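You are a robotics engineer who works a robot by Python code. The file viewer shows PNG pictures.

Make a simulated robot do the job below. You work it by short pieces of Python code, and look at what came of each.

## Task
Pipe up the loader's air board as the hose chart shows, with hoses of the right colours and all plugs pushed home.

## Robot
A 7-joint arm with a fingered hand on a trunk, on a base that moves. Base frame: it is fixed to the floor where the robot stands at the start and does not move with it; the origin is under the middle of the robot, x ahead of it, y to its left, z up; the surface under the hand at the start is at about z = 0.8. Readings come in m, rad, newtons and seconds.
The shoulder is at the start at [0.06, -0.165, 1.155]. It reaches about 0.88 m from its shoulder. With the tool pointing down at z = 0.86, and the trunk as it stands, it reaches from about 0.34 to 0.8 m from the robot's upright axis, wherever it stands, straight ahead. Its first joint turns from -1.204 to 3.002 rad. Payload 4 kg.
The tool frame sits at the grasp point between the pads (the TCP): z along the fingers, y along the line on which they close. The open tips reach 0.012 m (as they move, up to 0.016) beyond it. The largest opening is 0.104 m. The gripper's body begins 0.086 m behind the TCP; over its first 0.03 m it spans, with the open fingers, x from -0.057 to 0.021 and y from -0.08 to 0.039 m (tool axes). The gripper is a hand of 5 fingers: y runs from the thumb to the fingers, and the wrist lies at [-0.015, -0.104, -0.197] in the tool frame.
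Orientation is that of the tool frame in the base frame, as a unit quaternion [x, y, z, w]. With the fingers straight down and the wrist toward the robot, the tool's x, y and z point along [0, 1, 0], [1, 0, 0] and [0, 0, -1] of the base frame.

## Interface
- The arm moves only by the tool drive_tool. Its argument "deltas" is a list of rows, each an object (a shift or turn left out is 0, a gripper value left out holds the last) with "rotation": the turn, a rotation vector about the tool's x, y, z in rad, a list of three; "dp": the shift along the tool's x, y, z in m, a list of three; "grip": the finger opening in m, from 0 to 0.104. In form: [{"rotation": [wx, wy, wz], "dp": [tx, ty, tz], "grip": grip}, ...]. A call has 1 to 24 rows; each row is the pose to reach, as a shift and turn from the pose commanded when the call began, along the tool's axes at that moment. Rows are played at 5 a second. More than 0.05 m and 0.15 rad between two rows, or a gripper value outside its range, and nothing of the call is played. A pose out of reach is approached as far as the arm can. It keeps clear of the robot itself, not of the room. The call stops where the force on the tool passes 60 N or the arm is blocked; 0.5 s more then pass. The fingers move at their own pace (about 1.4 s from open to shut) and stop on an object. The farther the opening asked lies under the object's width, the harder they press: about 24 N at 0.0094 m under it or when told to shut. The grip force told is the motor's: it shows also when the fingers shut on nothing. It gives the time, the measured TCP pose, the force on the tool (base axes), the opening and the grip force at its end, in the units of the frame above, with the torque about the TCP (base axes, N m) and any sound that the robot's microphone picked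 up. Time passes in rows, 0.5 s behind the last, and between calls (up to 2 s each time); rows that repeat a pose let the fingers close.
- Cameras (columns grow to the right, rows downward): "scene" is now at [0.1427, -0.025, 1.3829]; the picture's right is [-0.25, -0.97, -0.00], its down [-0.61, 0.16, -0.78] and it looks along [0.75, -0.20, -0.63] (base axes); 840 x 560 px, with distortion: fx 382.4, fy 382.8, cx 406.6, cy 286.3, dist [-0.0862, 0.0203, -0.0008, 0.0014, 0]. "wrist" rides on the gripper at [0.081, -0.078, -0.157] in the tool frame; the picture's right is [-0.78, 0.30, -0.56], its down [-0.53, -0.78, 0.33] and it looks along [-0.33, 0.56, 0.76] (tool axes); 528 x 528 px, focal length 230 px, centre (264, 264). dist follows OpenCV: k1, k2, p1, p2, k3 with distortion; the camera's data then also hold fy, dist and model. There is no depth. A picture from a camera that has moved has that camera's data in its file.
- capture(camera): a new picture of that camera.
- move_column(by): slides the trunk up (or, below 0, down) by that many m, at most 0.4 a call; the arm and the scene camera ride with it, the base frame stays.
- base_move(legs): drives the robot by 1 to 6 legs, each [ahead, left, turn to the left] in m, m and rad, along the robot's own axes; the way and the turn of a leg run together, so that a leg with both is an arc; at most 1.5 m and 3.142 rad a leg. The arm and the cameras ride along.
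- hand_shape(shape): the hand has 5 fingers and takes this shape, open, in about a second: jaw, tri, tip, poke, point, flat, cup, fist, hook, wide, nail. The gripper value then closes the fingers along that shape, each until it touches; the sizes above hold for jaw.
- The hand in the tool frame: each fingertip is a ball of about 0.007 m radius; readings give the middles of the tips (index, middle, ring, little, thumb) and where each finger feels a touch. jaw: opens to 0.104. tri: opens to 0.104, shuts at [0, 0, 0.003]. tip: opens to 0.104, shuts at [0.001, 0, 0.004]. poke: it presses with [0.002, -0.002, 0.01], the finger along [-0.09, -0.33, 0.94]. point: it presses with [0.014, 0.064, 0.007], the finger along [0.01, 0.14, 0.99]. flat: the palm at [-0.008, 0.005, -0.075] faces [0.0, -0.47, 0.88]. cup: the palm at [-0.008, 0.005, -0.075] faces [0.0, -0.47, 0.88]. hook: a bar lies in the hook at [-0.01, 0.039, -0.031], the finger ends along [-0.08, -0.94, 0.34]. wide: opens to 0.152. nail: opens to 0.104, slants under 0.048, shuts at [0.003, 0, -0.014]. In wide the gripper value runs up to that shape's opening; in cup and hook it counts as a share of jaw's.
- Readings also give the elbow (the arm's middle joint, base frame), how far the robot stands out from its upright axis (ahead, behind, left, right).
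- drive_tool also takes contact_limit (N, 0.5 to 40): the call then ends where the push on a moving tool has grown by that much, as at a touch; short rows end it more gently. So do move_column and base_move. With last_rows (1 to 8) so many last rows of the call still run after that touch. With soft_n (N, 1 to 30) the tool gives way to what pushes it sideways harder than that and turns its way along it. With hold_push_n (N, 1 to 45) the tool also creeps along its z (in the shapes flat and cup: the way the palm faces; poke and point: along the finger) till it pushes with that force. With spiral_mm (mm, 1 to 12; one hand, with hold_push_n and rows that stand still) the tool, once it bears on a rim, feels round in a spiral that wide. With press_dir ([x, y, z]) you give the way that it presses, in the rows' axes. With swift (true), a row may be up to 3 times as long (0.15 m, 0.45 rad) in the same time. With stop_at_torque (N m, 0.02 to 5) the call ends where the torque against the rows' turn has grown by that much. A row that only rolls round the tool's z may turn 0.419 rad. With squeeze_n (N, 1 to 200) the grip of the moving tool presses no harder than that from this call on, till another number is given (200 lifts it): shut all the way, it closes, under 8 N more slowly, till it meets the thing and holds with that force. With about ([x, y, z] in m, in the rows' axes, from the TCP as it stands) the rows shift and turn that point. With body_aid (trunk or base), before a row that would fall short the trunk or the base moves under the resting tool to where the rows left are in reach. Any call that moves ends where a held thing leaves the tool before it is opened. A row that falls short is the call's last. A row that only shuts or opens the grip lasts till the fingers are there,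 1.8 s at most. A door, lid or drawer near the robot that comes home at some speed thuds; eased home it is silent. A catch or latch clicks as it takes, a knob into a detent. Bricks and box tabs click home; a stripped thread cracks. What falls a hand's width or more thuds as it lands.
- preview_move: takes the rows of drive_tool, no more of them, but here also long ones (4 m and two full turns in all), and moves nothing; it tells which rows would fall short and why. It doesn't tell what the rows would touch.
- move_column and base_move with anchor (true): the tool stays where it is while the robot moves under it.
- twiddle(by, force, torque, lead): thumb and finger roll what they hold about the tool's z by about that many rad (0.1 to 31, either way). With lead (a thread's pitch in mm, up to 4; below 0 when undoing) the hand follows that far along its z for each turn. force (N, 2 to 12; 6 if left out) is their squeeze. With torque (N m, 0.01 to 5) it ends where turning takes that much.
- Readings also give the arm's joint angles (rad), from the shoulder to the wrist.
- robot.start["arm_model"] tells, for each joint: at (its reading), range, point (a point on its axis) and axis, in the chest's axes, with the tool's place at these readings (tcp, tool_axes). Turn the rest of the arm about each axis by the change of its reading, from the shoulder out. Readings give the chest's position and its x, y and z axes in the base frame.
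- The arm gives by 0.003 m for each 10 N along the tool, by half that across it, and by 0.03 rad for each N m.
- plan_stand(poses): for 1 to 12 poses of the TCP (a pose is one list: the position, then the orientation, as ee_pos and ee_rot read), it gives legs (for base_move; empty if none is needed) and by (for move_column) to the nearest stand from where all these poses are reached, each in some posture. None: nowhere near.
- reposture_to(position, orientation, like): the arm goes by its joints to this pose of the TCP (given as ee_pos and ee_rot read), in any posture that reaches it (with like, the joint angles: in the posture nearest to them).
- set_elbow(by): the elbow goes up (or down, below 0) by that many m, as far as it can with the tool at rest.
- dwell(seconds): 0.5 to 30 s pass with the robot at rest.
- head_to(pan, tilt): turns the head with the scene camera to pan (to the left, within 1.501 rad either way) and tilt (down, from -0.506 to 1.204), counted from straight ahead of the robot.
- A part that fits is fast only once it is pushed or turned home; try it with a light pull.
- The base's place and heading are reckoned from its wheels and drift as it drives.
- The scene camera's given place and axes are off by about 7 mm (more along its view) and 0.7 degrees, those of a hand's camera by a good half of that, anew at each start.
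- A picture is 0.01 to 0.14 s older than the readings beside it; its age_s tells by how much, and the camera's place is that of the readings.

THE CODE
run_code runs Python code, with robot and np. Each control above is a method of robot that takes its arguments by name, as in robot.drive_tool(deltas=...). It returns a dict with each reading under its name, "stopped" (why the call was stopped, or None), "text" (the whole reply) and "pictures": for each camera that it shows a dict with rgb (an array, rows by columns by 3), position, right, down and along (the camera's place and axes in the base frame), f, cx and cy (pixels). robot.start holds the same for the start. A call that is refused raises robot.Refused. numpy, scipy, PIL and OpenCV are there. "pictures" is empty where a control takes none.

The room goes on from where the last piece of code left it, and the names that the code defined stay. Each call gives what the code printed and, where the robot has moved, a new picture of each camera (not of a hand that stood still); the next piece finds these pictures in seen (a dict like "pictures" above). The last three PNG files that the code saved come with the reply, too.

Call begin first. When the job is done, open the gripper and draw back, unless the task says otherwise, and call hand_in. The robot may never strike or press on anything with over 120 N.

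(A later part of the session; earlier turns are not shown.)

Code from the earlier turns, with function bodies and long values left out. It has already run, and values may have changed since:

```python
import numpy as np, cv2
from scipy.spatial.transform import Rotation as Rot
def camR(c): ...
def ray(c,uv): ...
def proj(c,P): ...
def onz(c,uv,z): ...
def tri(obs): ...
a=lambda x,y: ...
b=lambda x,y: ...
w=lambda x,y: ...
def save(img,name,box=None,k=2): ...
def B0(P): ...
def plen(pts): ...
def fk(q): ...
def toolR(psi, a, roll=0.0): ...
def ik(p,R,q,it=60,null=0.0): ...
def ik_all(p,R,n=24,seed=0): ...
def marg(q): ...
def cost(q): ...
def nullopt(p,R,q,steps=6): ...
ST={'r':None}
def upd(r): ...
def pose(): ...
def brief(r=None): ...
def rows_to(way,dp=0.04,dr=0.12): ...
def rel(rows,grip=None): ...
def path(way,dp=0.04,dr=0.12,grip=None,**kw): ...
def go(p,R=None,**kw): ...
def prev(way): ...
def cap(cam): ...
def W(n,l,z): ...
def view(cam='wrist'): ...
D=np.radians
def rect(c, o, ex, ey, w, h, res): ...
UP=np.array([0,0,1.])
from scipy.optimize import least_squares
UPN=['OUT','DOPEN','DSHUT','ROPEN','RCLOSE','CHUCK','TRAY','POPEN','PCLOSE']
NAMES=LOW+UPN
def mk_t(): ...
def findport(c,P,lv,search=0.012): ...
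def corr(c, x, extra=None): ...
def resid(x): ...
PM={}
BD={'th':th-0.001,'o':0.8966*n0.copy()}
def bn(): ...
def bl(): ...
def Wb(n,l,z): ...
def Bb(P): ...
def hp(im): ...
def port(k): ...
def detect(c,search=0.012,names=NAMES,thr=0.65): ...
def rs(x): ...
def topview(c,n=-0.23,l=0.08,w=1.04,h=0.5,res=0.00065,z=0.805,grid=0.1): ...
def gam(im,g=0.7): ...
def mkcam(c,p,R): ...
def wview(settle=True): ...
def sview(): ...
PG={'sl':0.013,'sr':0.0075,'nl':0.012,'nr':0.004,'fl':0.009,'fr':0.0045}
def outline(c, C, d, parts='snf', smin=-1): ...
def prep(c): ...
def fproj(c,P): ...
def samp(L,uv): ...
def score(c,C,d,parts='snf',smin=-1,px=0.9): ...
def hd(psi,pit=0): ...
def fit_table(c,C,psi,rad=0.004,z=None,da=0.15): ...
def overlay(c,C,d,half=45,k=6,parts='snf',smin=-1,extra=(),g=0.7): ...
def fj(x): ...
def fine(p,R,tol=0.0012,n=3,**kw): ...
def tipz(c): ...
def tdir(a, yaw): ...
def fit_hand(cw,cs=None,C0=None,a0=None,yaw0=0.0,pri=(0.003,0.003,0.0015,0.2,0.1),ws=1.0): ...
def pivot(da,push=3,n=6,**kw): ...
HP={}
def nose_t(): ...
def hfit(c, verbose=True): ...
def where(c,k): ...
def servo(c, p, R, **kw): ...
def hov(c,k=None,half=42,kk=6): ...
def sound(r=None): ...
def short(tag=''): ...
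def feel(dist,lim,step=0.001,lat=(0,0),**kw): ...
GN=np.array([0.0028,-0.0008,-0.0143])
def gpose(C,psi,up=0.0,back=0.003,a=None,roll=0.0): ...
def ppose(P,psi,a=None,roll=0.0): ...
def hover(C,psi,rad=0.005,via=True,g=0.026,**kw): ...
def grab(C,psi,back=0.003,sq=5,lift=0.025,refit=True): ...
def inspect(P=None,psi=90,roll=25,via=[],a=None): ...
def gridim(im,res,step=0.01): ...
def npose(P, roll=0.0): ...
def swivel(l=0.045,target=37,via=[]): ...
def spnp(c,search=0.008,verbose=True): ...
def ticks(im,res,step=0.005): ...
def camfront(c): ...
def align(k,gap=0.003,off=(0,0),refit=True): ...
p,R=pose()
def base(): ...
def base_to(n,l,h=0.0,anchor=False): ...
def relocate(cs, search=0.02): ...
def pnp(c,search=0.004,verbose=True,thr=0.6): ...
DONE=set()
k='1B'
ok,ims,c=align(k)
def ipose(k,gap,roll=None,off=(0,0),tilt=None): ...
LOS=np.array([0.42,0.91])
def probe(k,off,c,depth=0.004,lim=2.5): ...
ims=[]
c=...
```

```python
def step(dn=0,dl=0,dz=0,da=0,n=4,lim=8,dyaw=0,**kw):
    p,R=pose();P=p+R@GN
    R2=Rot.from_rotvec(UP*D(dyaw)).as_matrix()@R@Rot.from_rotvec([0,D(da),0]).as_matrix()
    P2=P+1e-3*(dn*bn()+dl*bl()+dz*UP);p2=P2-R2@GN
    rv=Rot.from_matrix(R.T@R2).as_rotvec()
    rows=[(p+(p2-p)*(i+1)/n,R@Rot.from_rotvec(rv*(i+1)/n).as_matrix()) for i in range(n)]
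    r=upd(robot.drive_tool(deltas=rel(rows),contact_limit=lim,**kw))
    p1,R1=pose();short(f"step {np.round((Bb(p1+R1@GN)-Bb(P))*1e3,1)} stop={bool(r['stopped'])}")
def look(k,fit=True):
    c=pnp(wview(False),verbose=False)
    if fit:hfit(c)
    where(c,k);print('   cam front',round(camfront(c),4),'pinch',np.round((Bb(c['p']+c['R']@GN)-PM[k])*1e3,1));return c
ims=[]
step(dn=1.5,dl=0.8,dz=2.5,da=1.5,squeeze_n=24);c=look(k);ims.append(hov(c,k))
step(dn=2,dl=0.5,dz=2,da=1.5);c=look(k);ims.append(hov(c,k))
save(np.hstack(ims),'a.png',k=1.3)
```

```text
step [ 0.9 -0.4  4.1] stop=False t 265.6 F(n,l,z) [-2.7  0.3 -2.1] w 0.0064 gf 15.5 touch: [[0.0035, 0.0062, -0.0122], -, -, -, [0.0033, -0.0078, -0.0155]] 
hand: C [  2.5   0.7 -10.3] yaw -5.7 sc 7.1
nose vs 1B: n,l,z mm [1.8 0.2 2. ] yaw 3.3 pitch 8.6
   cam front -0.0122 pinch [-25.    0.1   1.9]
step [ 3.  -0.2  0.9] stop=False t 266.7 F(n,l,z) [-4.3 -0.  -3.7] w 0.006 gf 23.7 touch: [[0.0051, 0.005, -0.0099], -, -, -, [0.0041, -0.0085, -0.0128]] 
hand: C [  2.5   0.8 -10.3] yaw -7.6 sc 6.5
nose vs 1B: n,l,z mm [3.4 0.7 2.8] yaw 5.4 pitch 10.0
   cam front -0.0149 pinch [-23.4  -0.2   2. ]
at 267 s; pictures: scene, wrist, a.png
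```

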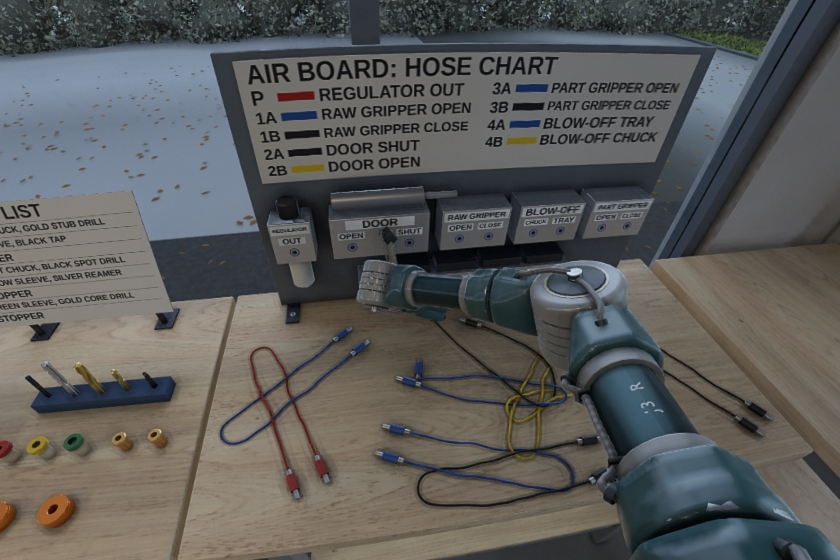

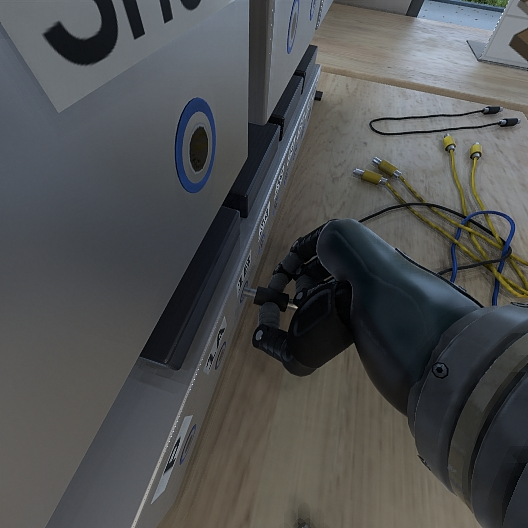

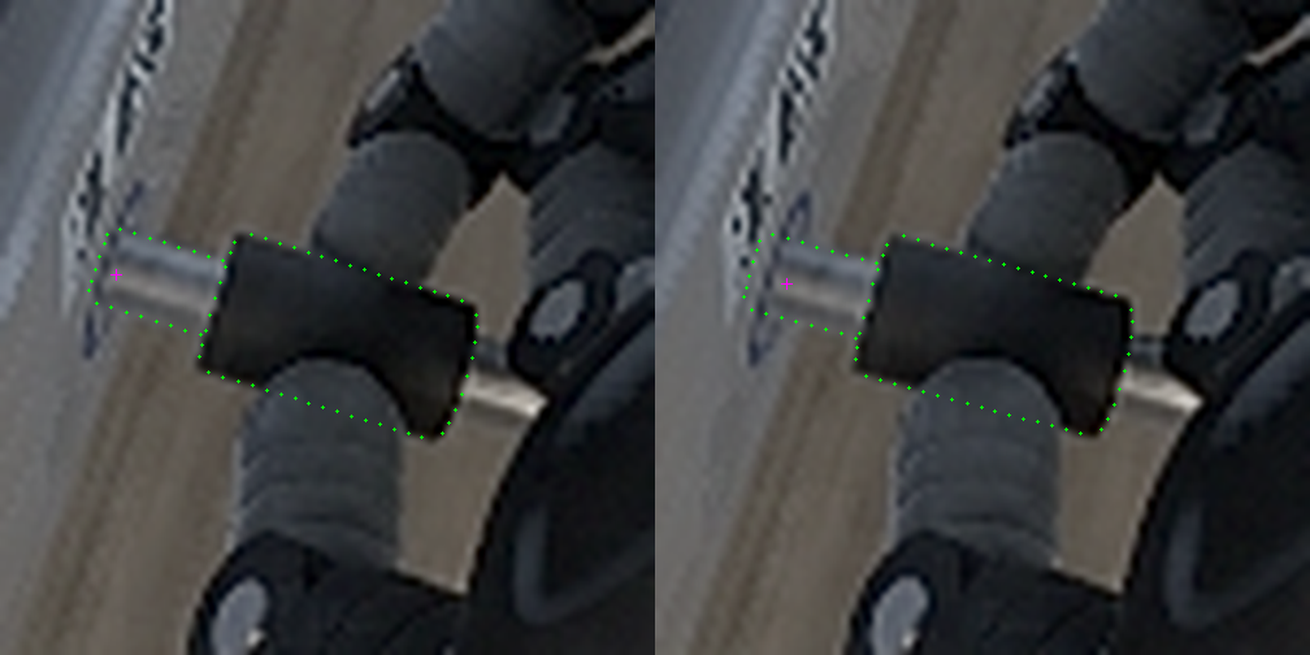

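```python
ims=[]
for i in range(3):
    step(dn=2.5,dl=0.0,dz=0,da=0.3,lim=10);c=look(k);ims.append(hov(c,k))
    if ST['r']['stopped'] or sound():break
save(np.hstack(ims),'a.png',k=1.1)
```

```text
step [ 1.9  0.5 -1. ] stop=False t 267.7 F(n,l,z) [-4.4  0.1 -2.2] w 0.006 gf 23.8 touch: [[0.0045, 0.0048, -0.0104], -, -, -, [0.0043, -0.0085, -0.0128]] 
hand: C [  2.7   0.9 -10.3] yaw -6.5 sc 6.2
nose vs 1B: n,l,z mm [6.  0.7 2.9] yaw 4.3 pitch 10.2
   cam front -0.0132 pinch [-21.    0.4   2. ]
step [ 0.6 -0.  -0.4] stop=False t 268.8 F(n,l,z) [-9.3  0.8 -2.5] w 0.0063 gf 23.7 touch: [[0.0046, 0.0042, -0.011], -, -, -, [0.0046, -0.0079, -0.013]] 
hand: C [  2.1   1.1 -10.5] yaw -7.8 sc 6.0
nose vs 1B: n,l,z mm [5.8 1.1 3.1] yaw 5.6 pitch 10.5
   cam front -0.0135 pinch [-20.5   0.3   2.1]
step [0.3 0.4 1.8] stop=False t 269.9 F(n,l,z) [-14.    0.9  -2.2] w 0.0063 gf 24.5 touch: [[0.0049, 0.0063, -0.0111], -, -, -, [0.0036, -0.0075, -0.0134]] 
hand: C [  1.2   1.3 -10.8] yaw -7.2 sc 5.9
nose vs 1B: n,l,z mm [5.9 1.4 3.4] yaw 5.0 pitch 10.8
   cam front -0.0134 pinch [-19.5   1.1   2.5]
at 270 s; pictures: scene, wrist, a.png
```

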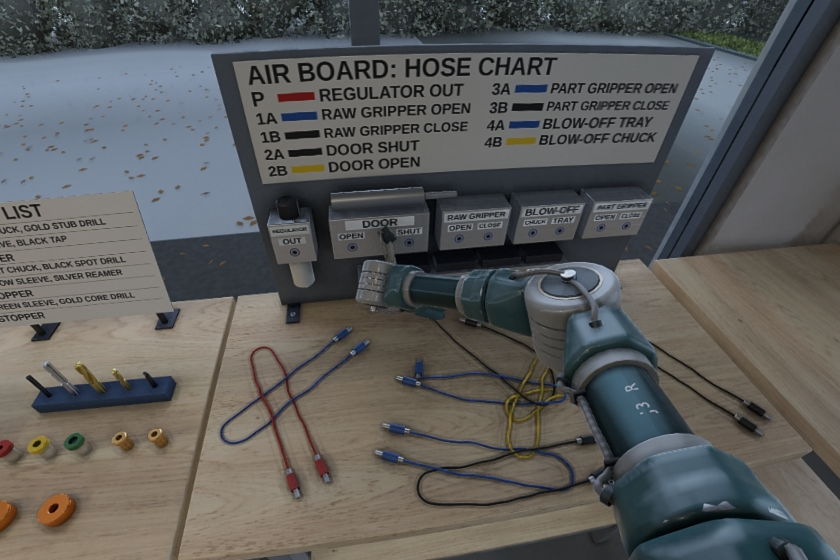

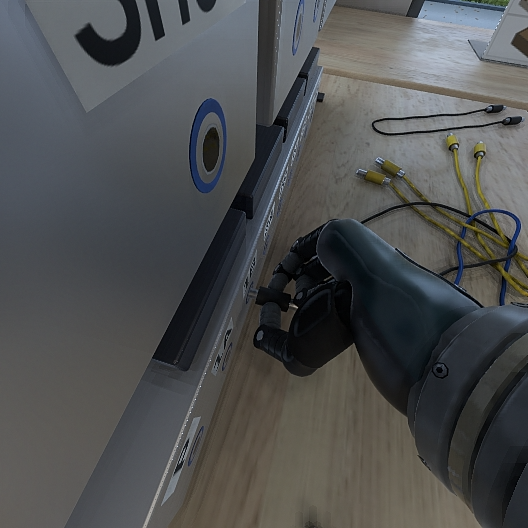

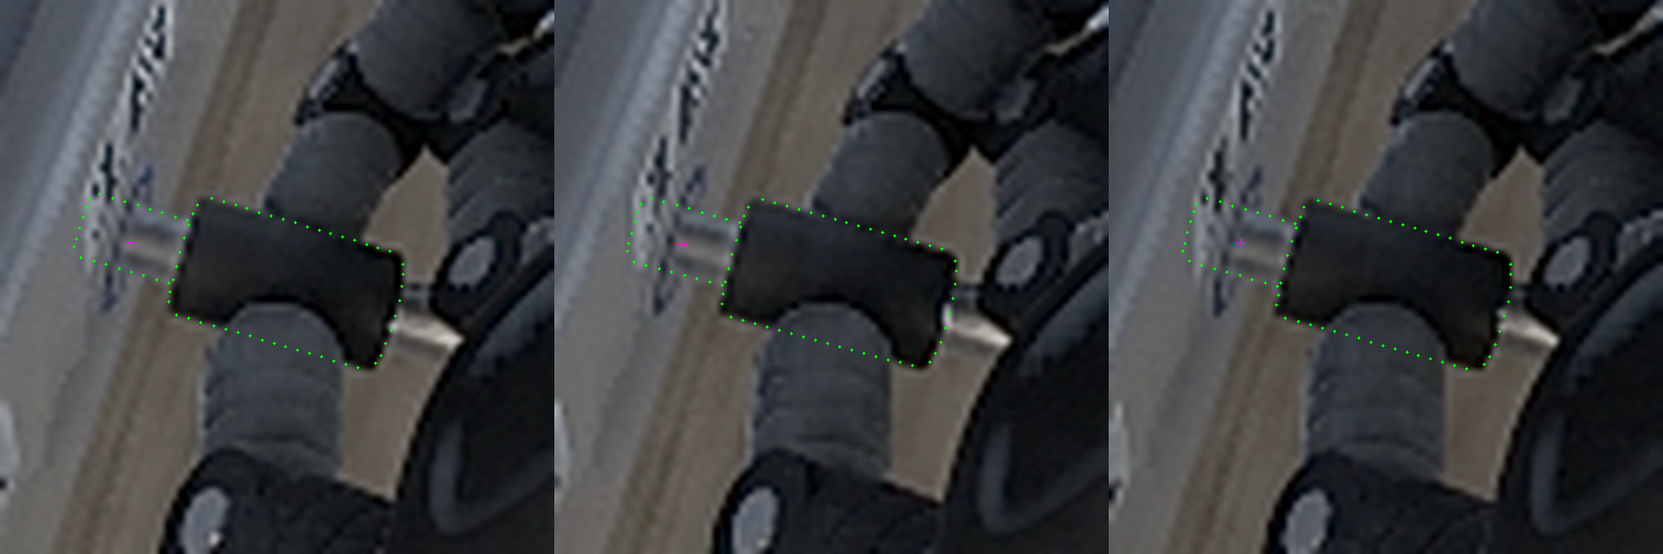

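```python
def tq():
    r=ST['r'];p,R=pose();F=np.array(r['ft_force']);T=np.array(r['torque'])-np.cross(R@GN,F)
    return np.round([T@bn(),T@bl(),T[2]],2)
print('torque about pinch',tq())
ims=[]
for i in range(3):
    step(dn=2.0,lim=10);print(tq());c=look(k);ims.append(hov(c,k))
    if ST['r']['stopped'] or sound() or abs(np.array(ST['r']['ft_force'])@bn())>22:break
save(np.hstack(ims),'a.png',k=1.1);print(ST['r']['text'])
```

```text
torque about pinch [-0.    0.06 -0.01]
step [-0.2  0.   0.9] stop=False t 270.9 F(n,l,z) [-14.8   0.5  -2.4] w 0.0063 gf 23.8 touch: [[0.0046, 0.0067, -0.0107], -, -, -, [0.0041, -0.0078, -0.0126]] 
[-0.01  0.06 -0.  ]
hand: C [  1.    1.4 -10.9] yaw -7.4 sc 6.2
nose vs 1B: n,l,z mm [6.3 1.3 3.5] yaw 5.2 pitch 10.8
   cam front -0.0128 pinch [-18.9   1.1   2.7]
step [ 1.7 -0.2 -0.1] stop=False t 272.1 F(n,l,z) [-18.8   1.2  -1.5] w 0.0063 gf 24.1 touch: [[0.0046, 0.0062, -0.0119], -, -, -, [0.0031, -0.0073, -0.0122]] 
[ 0.01  0.09 -0.03]
hand: C [ -0.6   2.2 -11.5] yaw -8.8 sc 6.0
nose vs 1B: n,l,z mm [7.5 0.9 2.8] yaw 6.4 pitch 10.9
   cam front -0.0098 pinch [-15.9   0.8   2.3]
step [1.8 1.1 0.2] stop=False t 273.2 F(n,l,z) [-19.1  -0.   -0.3] w 0.0063 gf 24.6 touch: [[0.0041, 0.0059, -0.0121], -, -, -, [0.0025, -0.0074, -0.0126]] 
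[ 0.02  0.06 -0.04]
hand: C [ -0.9   2.5 -11.6] yaw -8.3 sc 5.6
nose vs 1B: n,l,z mm [7.9 1.1 3.4] yaw 5.9 pitch 11.0
   cam front -0.0094 pinch [-15.2   1.4   2.9]
t: 273.2
ee_pos: [0.902, -0.0638, 0.8368]
ee_rot: [0.95, -0.15, 0.274, 0.016]
ft_force: [-18.4, 5.0, -0.3]
torque: [-0.03, -0.2, -0.03]
gripper_width: 0.0063
grip_force: 24.6
shape: nail
fingertips: [[0.0029, 0.0102, -0.0131], [-0.009, -0.0018, -0.059], [-0.0253, -0.0043, -0.0659], [-0.037, -0.0067, -0.0704], [-0.0007, -0.0111, -0.0156]]
touch: [[0.0041, 0.0059, -0.0121], -, -, -, [0.0025, -0.0074, -0.0126]]
joint angles: [1.358, 0.262, -1.861, 1.0, -2.346, 1.407, -0.33]
elbow: [0.5534, -0.0634, 1.1287]
joints allow a turn about the tool's z of: [1.047, -1.047]
trunk travel left (down, up): [-0.698, 0.212]
robot x, y, heading: [0.2388, 0.2578, -0.254]
stands out: [0.729, 0.24, 0.24, 0.314]
chest position: [0.2376, 0.2584, 1.2028]
chest axes: [[0.9674, -0.2533, -0.0001], [0.2533, 0.9674, 0.0016], [-0.0003, -0.0016, 1.0]]
head pan, tilt: [-0.15, 0.749]
at 273 s; pictures: scene, wrist, a.png
```

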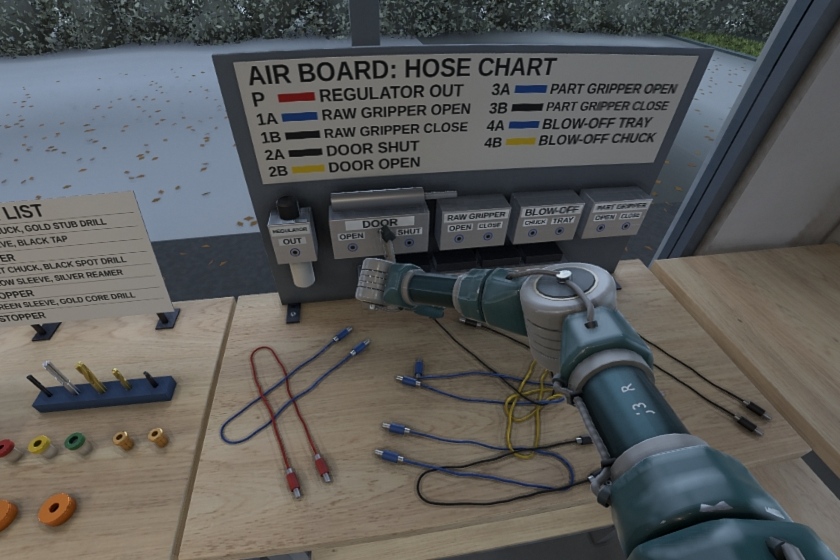

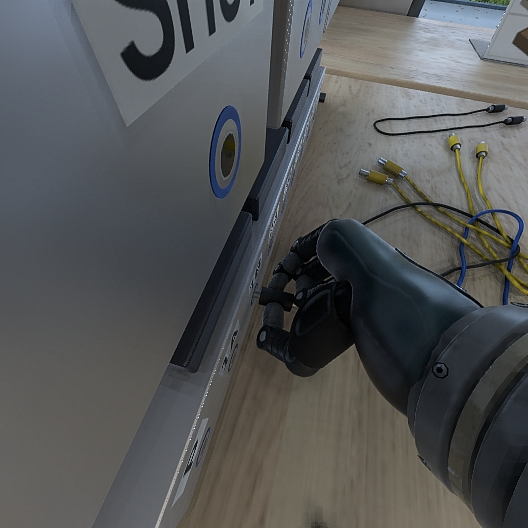

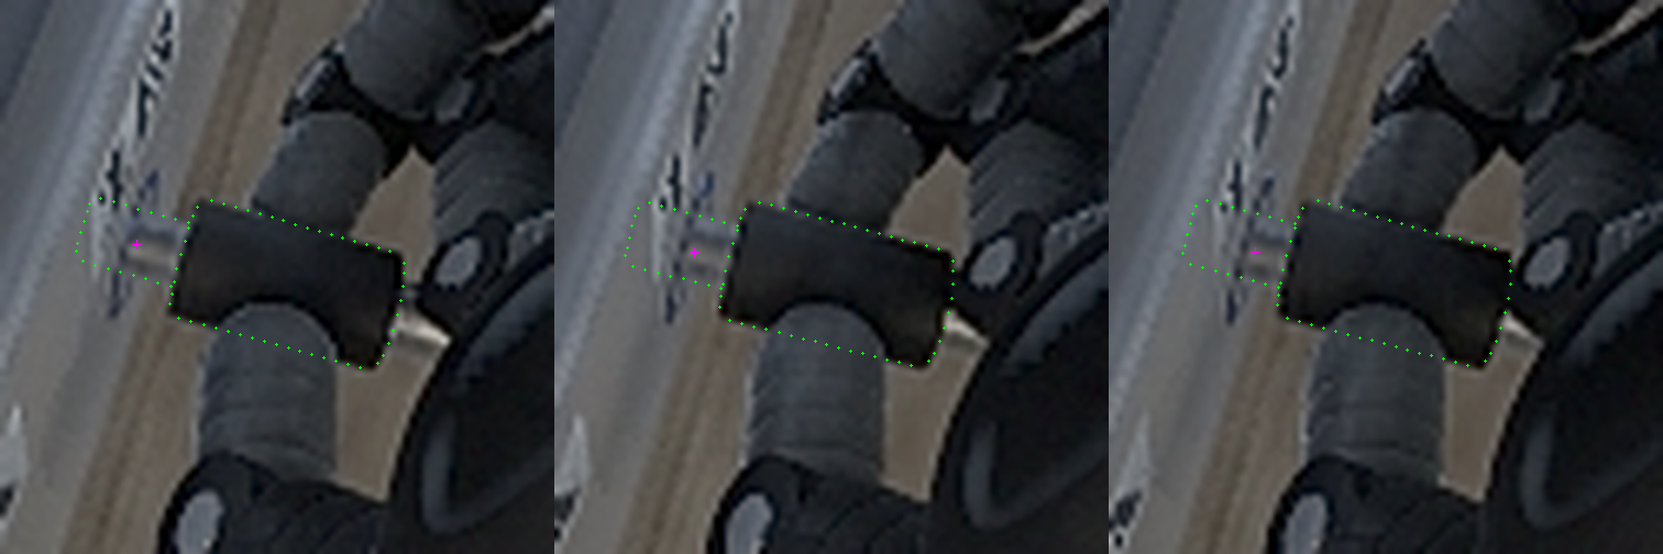

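```python
step(dn=-4.5,lim=30,n=3)
upd(robot.drive_tool(deltas=[{'grip':0.021}]*2));short('open')
c=pnp(wview(),verbose=False);print('pinch',np.round((Bb(c['p']+c['R']@GN)-PM[k])*1e3,1))
def seatpose(k,nP,a=31,roll=3,dz=0.001):
    return ppose(port(k)+nP*bn()+dz*UP,BD['th'],D(a),D(roll))
servo(c,*seatpose(k,-0.037),dp=0.004,contact_limit=3);short('back')
c=pnp(wview());print('pinch',np.round((Bb(c['p']+c['R']@GN)-PM[k])*1e3,1))
def depthfit(c,k,parts='s'):
    gs=np.arange(-0.002,0.012,0.0002);sc=[score(c,port(k)-(g+PG['sl'])*bn(),bn(),parts) for g in gs]
    g=gs[int(np.argmax(sc))];return g,max(sc)
g,sc=depthfit(c,k);print('gap sleeve-face',g,sc)
save(overlay(c,port(k)-(g+PG['sl'])*bn(),bn(),50,8,'sf',extra=[port(k)]+[c['p']+c['R']@c['tips'][i] for i in(0,4)]),'a.png',k=1)
```

```text
step [-0.3 -0.2  0.1] stop=False t 274.1 F(n,l,z) [-9.9 -1.  -0.6] w 0.0061 gf 24.7 touch: [[0.0036, 0.0057, -0.0129], -, -, -, [0.0033, -0.0064, -0.0133]] 
open t 276.9 F(n,l,z) [-1.3  0.2  1.4] w 0.0218 gf 0.1 touch: [-, [-0.0116, 0.0016, -0.0236], -, -, -] 
pinch [-17.3   1.1   5.4]
back t 279.1 F(n,l,z) [ 0.2 -0.5  0.5] w 0.0218 gf 0.0  
pnp 4 dx mm [ 0.3 -0.4  0.3] rms 0.11
pinch [-33.6   0.4  -0.5]
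gap sleeve-face 0.005600000000000003 8.419066
at 280 s; pictures: scene, wrist, a.png
```

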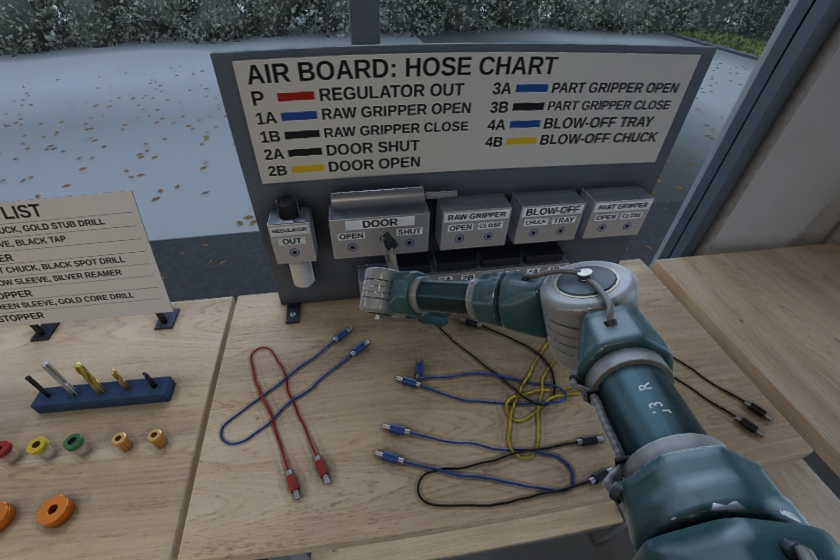

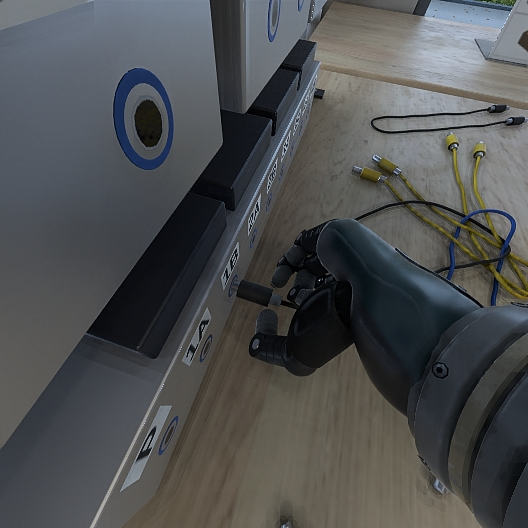

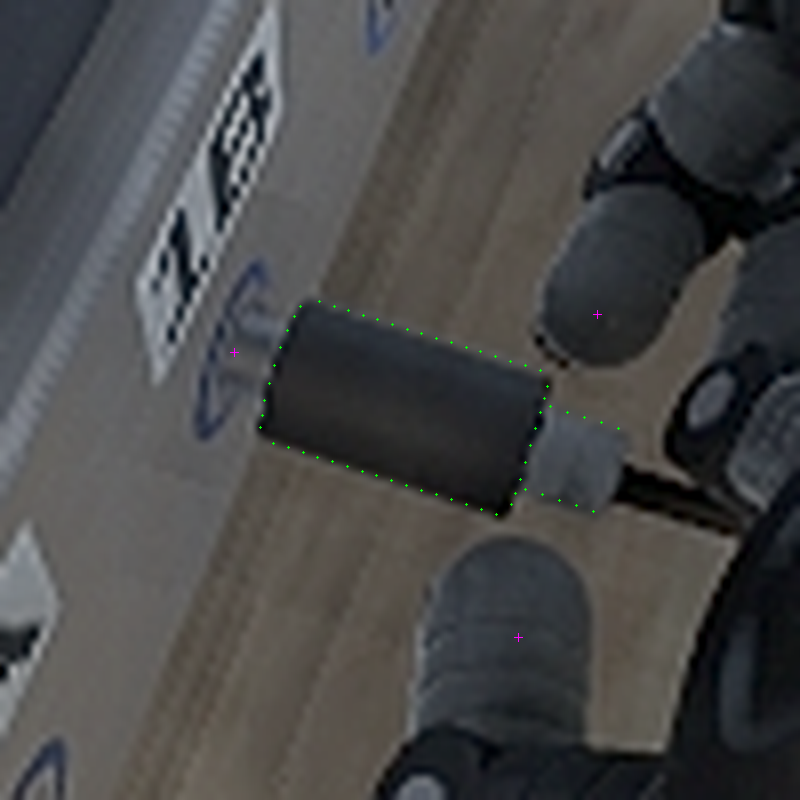

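```python
servo(c,*seatpose(k,-(g+0.025+0.0062),dz=0.0),dp=0.002)
upd(robot.drive_tool(deltas=[{'grip':0.0}]*5,squeeze_n=8));short('shut')
ims=[]
def seatlook(k):
    c=pnp(wview(False),verbose=False);g,sc=depthfit(c,k);print('   gap',round(g*1e3,1),'sc',round(sc,1),'pinch',np.round((Bb(c['p']+c['R']@GN)-PM[k])*1e3,1),'tq',tq())
    return c,g,overlay(c,port(k)-(g+PG['sl'])*bn(),bn(),36,6,'s',extra=[port(k)])
c,g,im=seatlook(k);ims.append(im)
for i in range(4):
    step(dn=4,lim=15,n=4,squeeze_n=24);c,g,im=seatlook(k);ims.append(im)
    if sound() or abs(np.array(ST['r']['ft_force'])@bn())>25:break
save(np.hstack(ims),'a.png',k=0.85);print(ST['r']['text'])
```

```text
shut t 282.6 F(n,l,z) [-0.8 -0.3  0.1] w 0.0035 gf 7.5 touch: [[0.0055, 0.0031, -0.0112], -, -, -, [0.0054, -0.0061, -0.013]] 
   gap 5.6 sc 7.9 pinch [-37.4  -0.4   0.7] tq [ 0.02  0.01 -0.01]
step [ 0.6 -1.  -1.4] stop=False t 283.6 F(n,l,z) [-7.1  0.5  0.2] w 0.0019 gf 24.2 touch: [[0.0068, 0.0033, -0.0124], -, -, -, [0.0041, -0.0063, -0.0138]] 
   gap 5.6 sc 4.2 pinch [-36.7  -1.6   0.1] tq [ 0.02 -0.   -0.07]
step [ 0.4 -1.8 -0.9] stop=False t 284.6 F(n,l,z) [-17.4  -2.2  -0.6] w 0.0031 gf 23.6 touch: [[0.0062, 0.0029, -0.0129], -, -, -, [0.0031, -0.0059, -0.0146]] 
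   gap 5.6 sc 3.7 pinch [-35.6  -2.   -1.1] tq [-0.03 -0.01 -0.15]
step [2.5 0.1 0.1] stop=False t 285.7 F(n,l,z) [-24.2  -1.6  -0.3] w 0.0039 gf 24.2 touch: [[0.0062, 0.0038, -0.0139], -, -, -, [0.0021, -0.0054, -0.0159]] 
   gap 5.6 sc 3.4 pinch [-34.4  -2.2  -1.5] tq [-0.01 -0.04 -0.15]
step [ 9.4 -0.6 -4.4] stop=False t 287.0 F(n,l,z) [-10.   -3.3  -3.1] w 0.0 gf 24.0  
   gap 4.8 sc 3.0 pinch [-24.3  -1.5  -5.2] tq [-0.08 -0.11  0.03]
t: 287.0
ee_pos: [0.8911, -0.0652, 0.829]
ee_rot: [0.954, -0.133, 0.268, 0.012]
ft_force: [-10.5, -0.5, -3.1]
torque: [-0.1, -0.24, 0.05]
gripper_width: 0.0
grip_force: 24.0
shape: nail
fingertips: [[0.0047, 0.0024, -0.0142], [-0.0076, -0.0023, -0.0589], [-0.025, -0.0036, -0.0652], [-0.0367, -0.0049, -0.0698], [-0.0014, -0.0063, -0.0148]]
joint angles: [1.358, 0.3, -1.874, 1.079, -2.361, 1.407, -0.318]
elbow: [0.5442, -0.0756, 1.1242]
joints allow a turn about the tool's z of: [1.92, -1.047]
trunk travel left (down, up): [-0.698, 0.212]
robot x, y, heading: [0.239, 0.2578, -0.254]
stands out: [0.721, 0.24, 0.24, 0.328]
chest position: [0.2412, 0.2587, 1.2027]
chest axes: [[0.9674, -0.2533, -0.0029], [0.2533, 0.9674, 0.0025], [0.0022, -0.0032, 1.0]]
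head pan, tilt: [-0.15, 0.749]
at 287 s; pictures: scene, wrist, a.png
```

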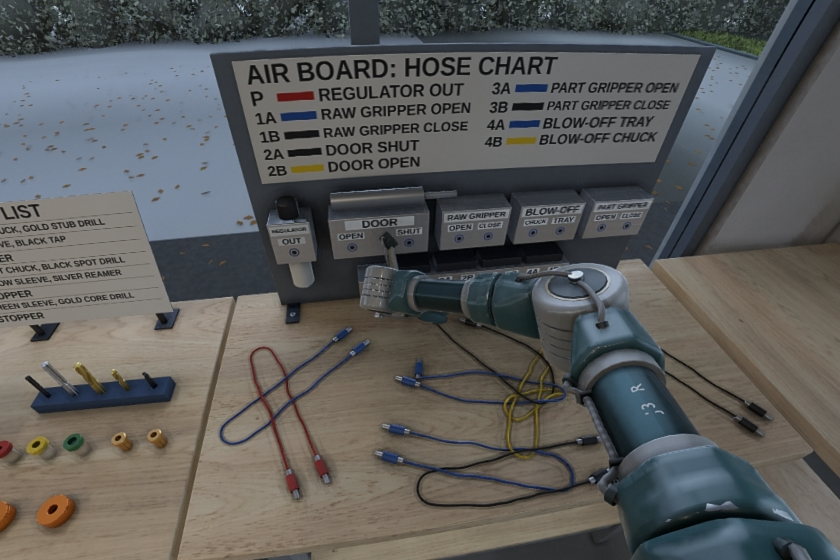

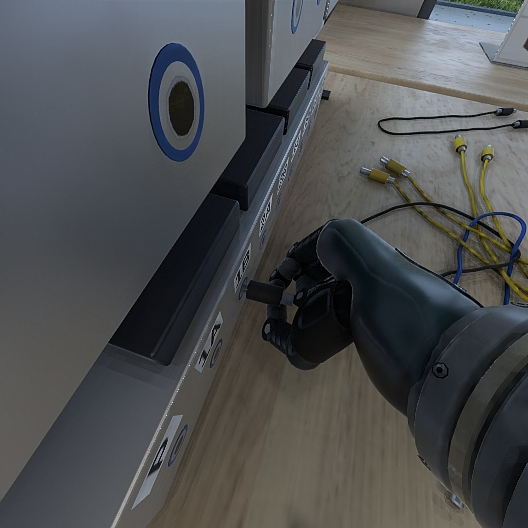

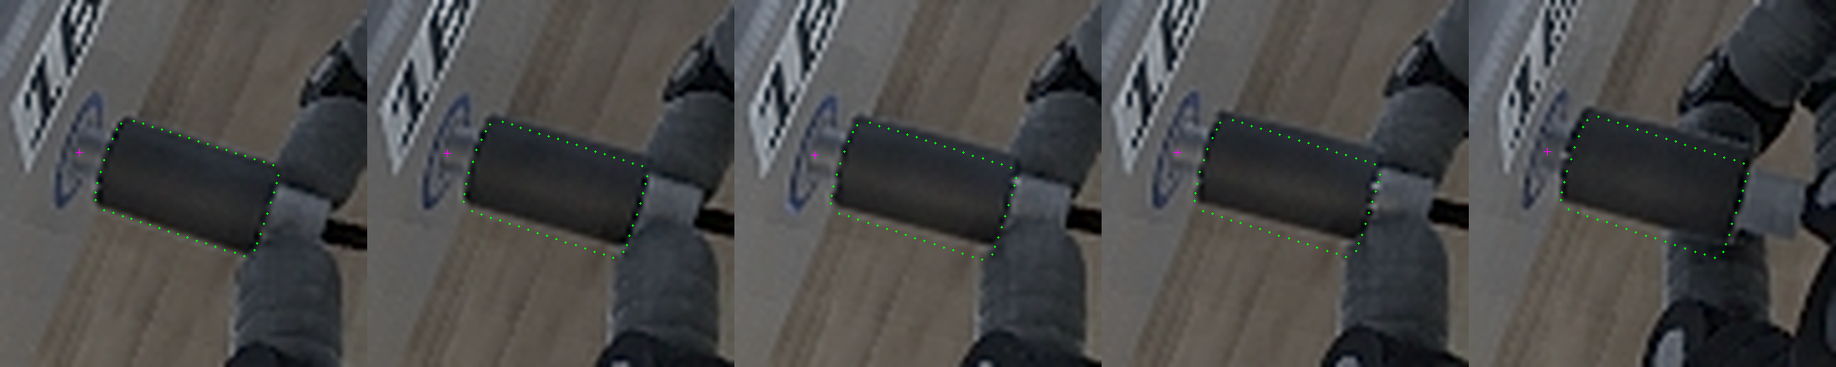

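```python
KNOWN=('t:','ee_pos','ee_rot','ft_force','mean force','torque','gripper_width','grip_force','shape','fingertips','touch','joint angles','elbow','joints allow','trunk travel','robot x','stands out','chest','head pan','stopped in row','taken')
def upd(r):
    ST['r']=r
    for x in r['text'].split('\n'):
        if x and not x.startswith(KNOWN):print('   >>',r.get('t'),x[:200])
    return r
step(dn=-6,dz=-1,lim=30,n=3)
upd(robot.drive_tool(deltas=[{'grip':0.024}]*2));short('open')
p,R=pose();go(p-0.015*bn()+0.004*UP,R,dp=0.004,contact_limit=4);short()
go(*ppose(port(k)+np.array([0,0,0.02])-0.075*bn()-0.02*bl(),BD['th']+D(25),D(31)),dp=0.01,contact_limit=4)
c=pnp(wview());g,sc=depthfit(c,k);print(g,sc)
save(overlay(c,port(k)-(g+PG['sl'])*bn(),bn(),50,8,'sf',extra=[port(k)]),'a.png',k=1)
```

```text
step [-0.6 -0.1  0.8] stop=False t 288.1 F(n,l,z) [-1.7 -1.6 -3. ] w 0.0 gf 24.0  
open t 289.6 F(n,l,z) [-1.8 -0.4 -1.4] w 0.025 gf 0.0 touch: [-, [-0.0066, 0.0008, -0.0231], -, -, -] 
 t 291.0 F(n,l,z) [-0.2 -0.6  0.2] w 0.0243 gf 0.1  
pnp 11 dx mm [-0.5 -0.4 -0.3] rms 0.08
0.005800000000000003 8.111968
at 294 s; pictures: scene, wrist, a.png
```

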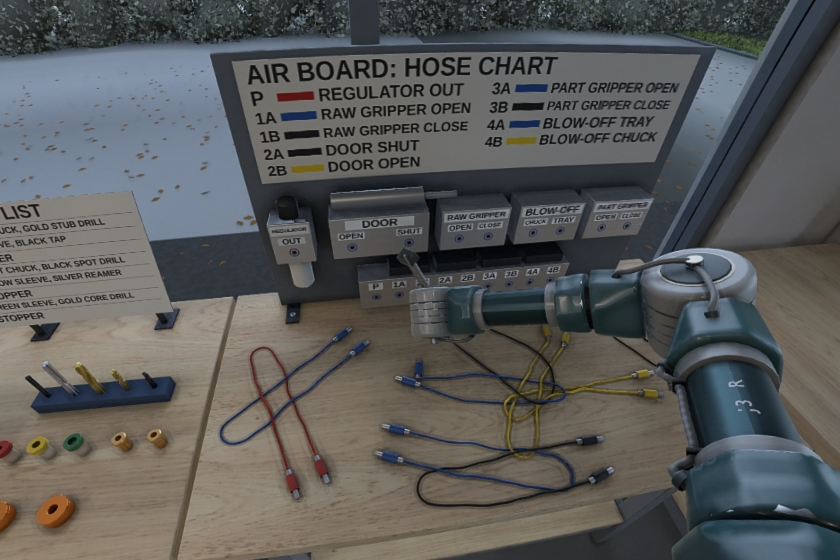

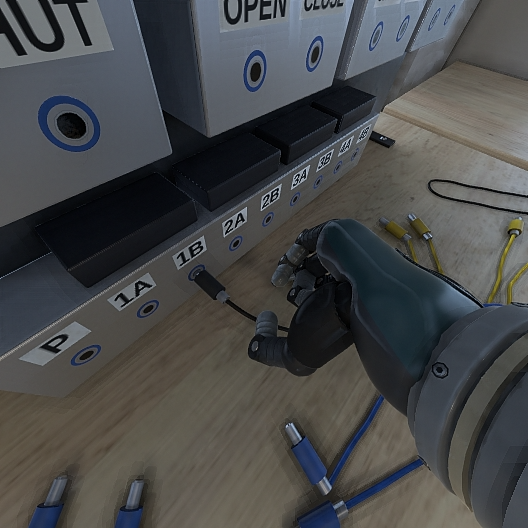

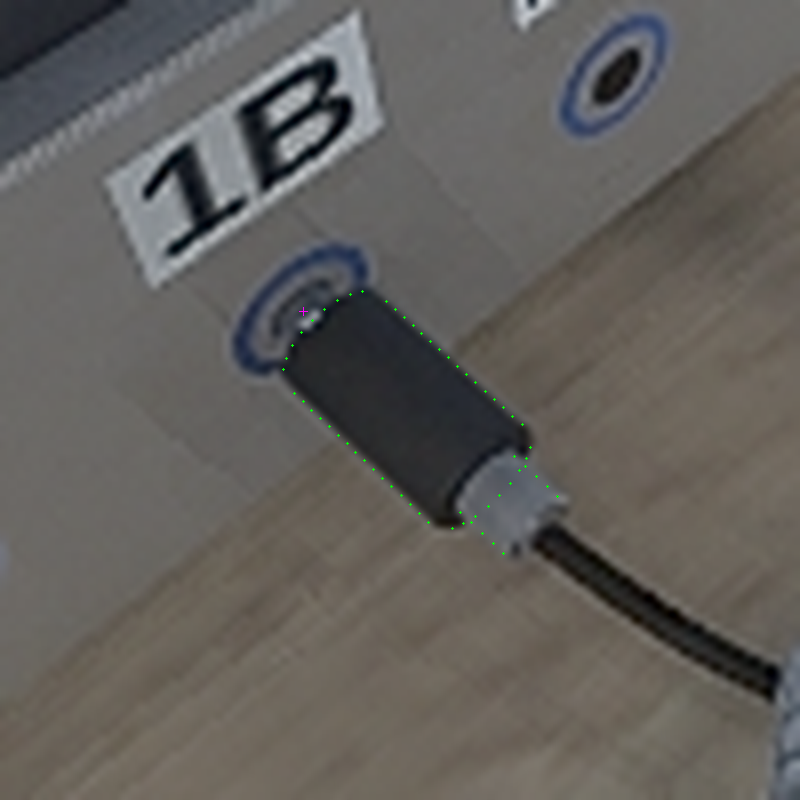

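```python
path([seatpose(k,-0.05,dz=0.015),seatpose(k,-0.027,dz=0.012)],dp=0.01,contact_limit=4)
c=pnp(wview(),verbose=False);servo(c,*seatpose(k,-(g+0.0125+0.006),dz=0.003),dp=0.003,contact_limit=4);short()
c=pnp(wview(),verbose=False);print('pinch',np.round((Bb(c['p']+c['R']@GN)-PM[k])*1e3,1))
upd(robot.drive_tool(deltas=[{'grip':0.0}]*5,squeeze_n=8));short('shut')
ims=[]
c,g,im=seatlook(k);ims.append(im)
for i in range(3):
    step(dn=-1.5,lim=8,n=3,squeeze_n=24);c,g,im=seatlook(k);ims.append(im)
    if abs(np.array(ST['r']['ft_force'])@bn())>6 or g>0.0075:break
save(np.hstack(ims),'a.png',k=0.9)
```

```text
t 297.5 F(n,l,z) [-0.3 -0.7  1.2] w 0.0243 gf 0.2 touch: [-, [-0.01, -0.0006, -0.0239], -, -, -] 
pinch [-23.8  -0.6   3.4]
shut t 300.3 F(n,l,z) [-0.7  0.2  0.5] w 0.007 gf 8.2 touch: [[0.0029, 0.0046, -0.0127], -, -, -, [0.0032, -0.0086, -0.0147]] 
   gap 5.4 sc 5.8 pinch [-23.6  -0.    3.5] tq [0.02 0.01 0.01]
step [-1.2 -1.3  0.5] stop=False t 301.2 F(n,l,z) [4.2 1.8 0.2] w 0.0058 gf 23.8 touch: [[0.004, 0.0049, -0.0129], -, -, -, [0.0047, -0.0088, -0.0132]] 
   gap 5.2 sc 3.9 pinch [-23.8  -1.2   3.3] tq [ 0.01 -0.    0.03]
step [-0.8  0.7  0.2] stop=False t 302.0 F(n,l,z) [ 5.   1.7 -1. ] w 0.0053 gf 24.1 touch: [[0.004, 0.0051, -0.012], -, -, -, [0.0039, -0.0088, -0.0125]] 
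   gap 5.2 sc 3.7 pinch [-24.1  -1.3   3.5] tq [0.01 0.03 0.04]
step [-3.3  0.4  0.1] stop=False t 302.9 F(n,l,z) [ 3.2  1.4 -0.2] w 0.0052 gf 23.8 touch: [[0.0038, 0.0047, -0.0122], -, -, -, [0.0042, -0.0095, -0.0131]] 
   gap 8.0 sc 5.5 pinch [-26.7  -0.7   3.5] tq [-0.01 -0.02  0.08]
at 303 s; pictures: scene, wrist, a.png
```

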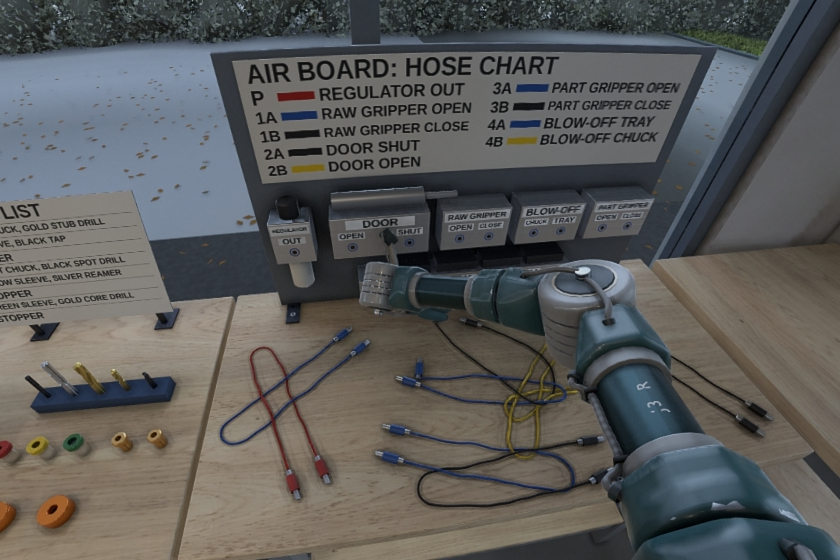

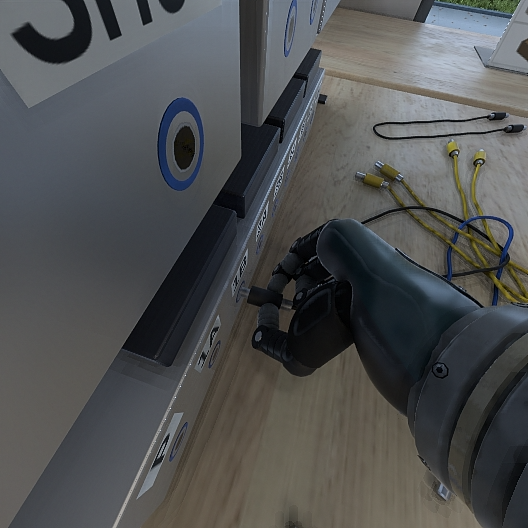

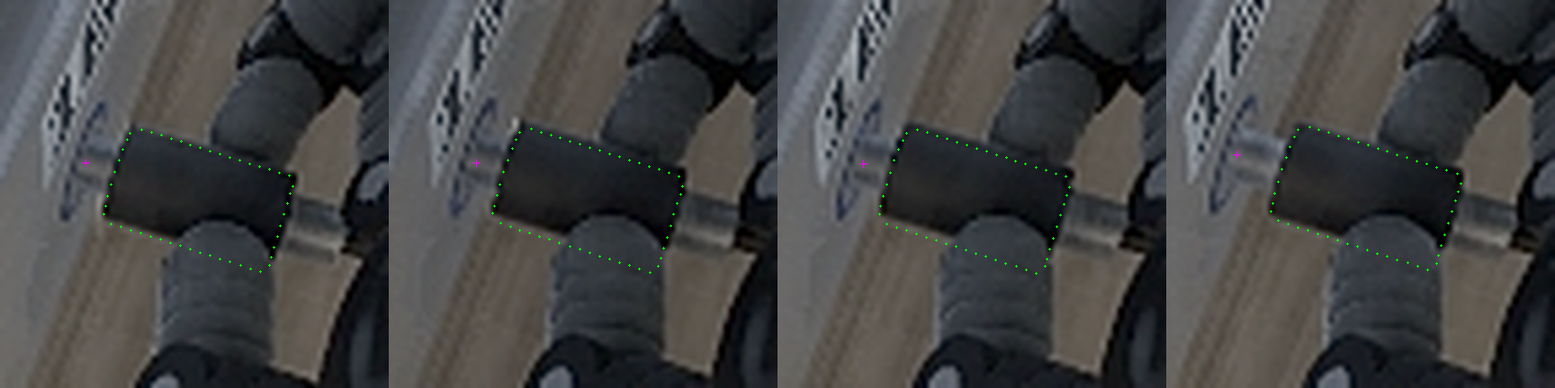

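```python
def push(F,nrows=8,tw=0,wig=0.0,**kw):
    p,R=pose();d=R.T@bn();u=R.T@bl();v=R.T@UP;rows=[]
    for i in range(nrows):
        ph=2*np.pi*(i+1)/8;last=i>=nrows-1
        rows.append({'rotation':(d*D(tw)*np.sin(ph)*(not last)).tolist(),'dp':((u*np.sin(ph)+v*np.sin(2*ph)*0.7)*wig*1e-3*(not last)).tolist()})
    r=upd(robot.drive_tool(deltas=rows,hold_push_n=F,press_dir=d.tolist(),about=(GN+0.003*(-v)).tolist(),**kw))
    p1,R1=pose();short(f"push {F}: {np.round((Bb(p1+R1@GN)-Bb(p+R@GN))*1e3,1)} {r['stopped'] or ''}")
ims=[]
step(dl=1.3,dn=1,n=2);c,g,im=seatlook(k);ims.append(im)
for F,tw,wig in[(8,0,0),(13,0,0),(15,6,0.8),(18,6,0.8)]:
    push(F,9,tw,wig);c,g,im=seatlook(k);ims.append(im)
    if g<0.003:break
save(np.hstack(ims),'a.png',k=0.85)
```

```text
step [-0.8 -0.4  0.8] stop=False t 303.5 F(n,l,z) [ 2.2  1.2 -0.5] w 0.0052 gf 23.7 touch: [[0.0036, 0.0054, -0.0122], -, -, -, [0.0035, -0.0092, -0.0133]] 
   gap 8.2 sc 5.8 pinch [-26.7  -0.5   3.6] tq [0.02 0.06 0.04]
push 8: [ 1.4 -0.3 -0.5]  t 305.5 F(n,l,z) [-6.2 -0.2  0.3] w 0.0054 gf 23.9 touch: [[0.0036, 0.0042, -0.0136], -, -, -, [0.003, -0.0088, -0.0125]] 
   gap 7.2 sc 6.5 pinch [-24.4  -0.1   3.2] tq [-0.05 -0.01  0.03]
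push 13: [ 1.9 -0.5  0.8]  t 307.5 F(n,l,z) [-11.5  -0.4   1.2] w 0.0059 gf 24.3 touch: [[0.0037, 0.0051, -0.013], -, -, -, [0.0035, -0.0089, -0.0127]] 
   gap 6.0 sc 5.5 pinch [-22.6  -0.5   2.9] tq [ 0.03  0.   -0.03]
push 15: [ 2.4  0.1 -0.2]  t 309.5 F(n,l,z) [-13.8   0.3   1.7] w 0.0064 gf 23.6 touch: [[0.0043, 0.0056, -0.0116], -, -, -, [0.0023, -0.0088, -0.0142]] 
   gap 3.8 sc 5.0 pinch [-20.4  -0.6   3. ] tq [-0.05  0.03 -0.05]
   >> 311.5 heard: snap
push 18: [ 3.5 -0.3  1.3]  t 311.5 F(n,l,z) [-16.7   0.8   2.3] w 0.0063 gf 24.3 touch: [[0.0042, 0.0053, -0.0131], -, -, -, [0.0032, -0.0092, -0.0147]] ['heard: snap']
   gap 1.2 sc 6.3 pinch [-17.    0.5   3.2] tq [-0.04  0.03 -0.03]
at 312 s; pictures: scene, wrist, a.png
```

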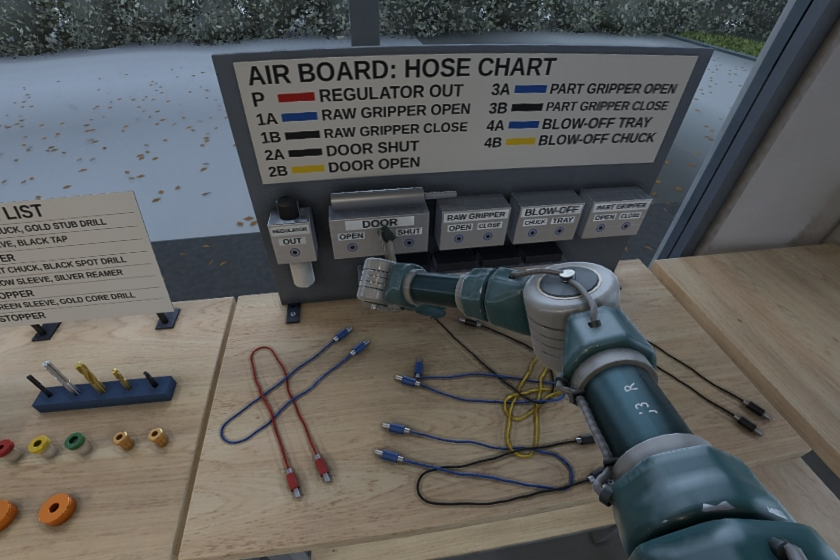

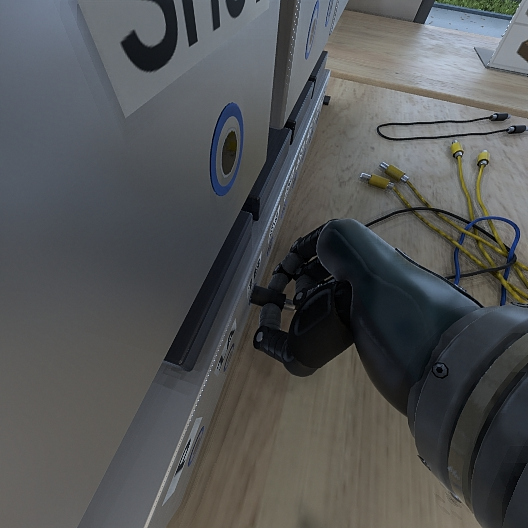

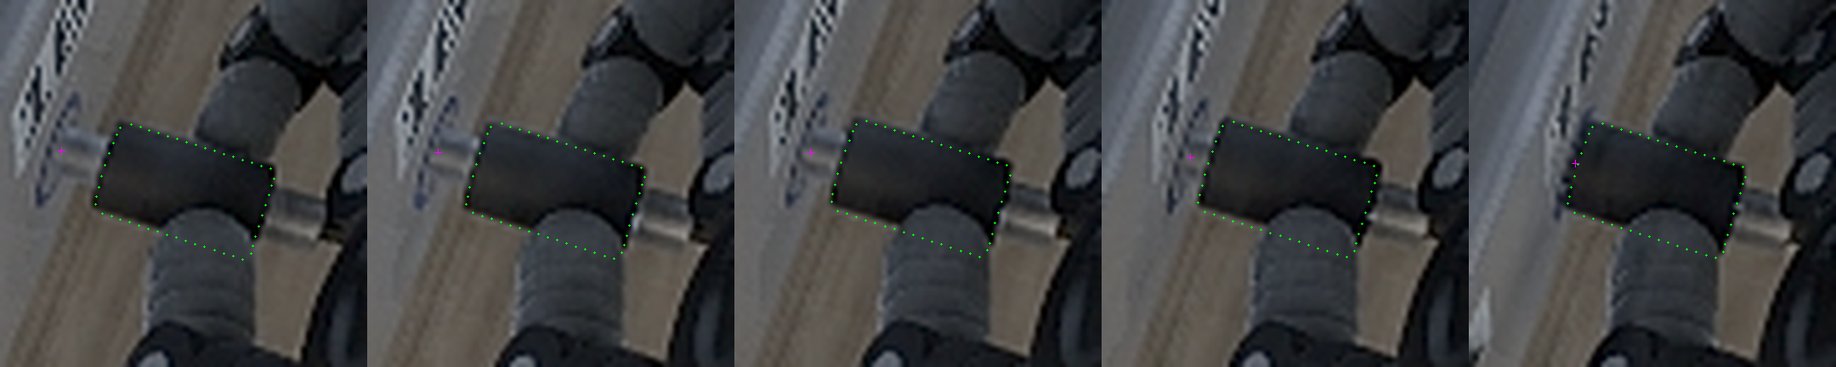

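```python
ims=[]
push(16,9,5,0.5);c,g,im=seatlook(k);ims.append(im)
def pull(F=6):
    p,R=pose();d=R.T@bn()
    r=upd(robot.drive_tool(deltas=[{}]*12,hold_push_n=F,press_dir=(-d).tolist()))
    p1,R1=pose();short(f"pull {F}: {np.round((Bb(p1+R1@GN)-Bb(p+R@GN))*1e3,1)} {r['stopped'] or ''}")
step(dn=-6,lim=40,n=3);step(dn=-2,lim=40,n=2);c,g,im=seatlook(k)
for i in range(5):
    if np.array(ST['r']['ft_force'])@bn()>6.5:break
    step(dn=-1.5,lim=40,n=2)
c,g,im=seatlook(k);ims.append(im)
save(np.hstack(ims),'a.png',k=1)
```

```text
push 16: [ 0.7 -1.   1.2]  t 313.6 F(n,l,z) [-14.6   0.9   1.7] w 0.0063 gf 24.3 touch: [[0.0044, 0.0045, -0.0125], -, -, -, [0.003, -0.0095, -0.014]] 
   gap -0.4 sc 5.8 pinch [-16.3   0.1   3.1] tq [ 0.    0.04 -0.01]
step [-0.5 -0.1  0.1] stop=False t 314.5 F(n,l,z) [-3.8  0.5  1.1] w 0.0061 gf 23.6 touch: [[0.0041, 0.005, -0.0132], -, -, -, [0.0029, -0.0086, -0.0135]] 
step [-2.  -0.1  0.3] stop=False t 315.1 F(n,l,z) [ 2.8  1.2 -1.1] w 0.0057 gf 24.0 touch: [[0.004, 0.0049, -0.0131], -, -, -, [0.0033, -0.0085, -0.0147]] 
   gap -0.4 sc 5.8 pinch [-18.1   0.1   3.7] tq [ 0.01 -0.02 -0.  ]
step [-1.1 -0.7  0.5] stop=False t 315.7 F(n,l,z) [ 5.5 -0.3  0.1] w 0.0056 gf 23.8 touch: [[0.0038, 0.0049, -0.0133], -, -, -, [0.0035, -0.009, -0.0146]] 
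step [-0.4  0.8  0.3] stop=False t 316.6 F(n,l,z) [8.6 0.3 0.1] w 0.0054 gf 23.3 touch: [[0.0037, 0.0051, -0.0133], -, -, -, [0.0038, -0.0086, -0.0136]] 
   gap 1.4 sc 6.1 pinch [-19.5   0.4   3.9] tq [-0.04 -0.01  0.02]
at 317 s; pictures: scene, wrist, a.png
```

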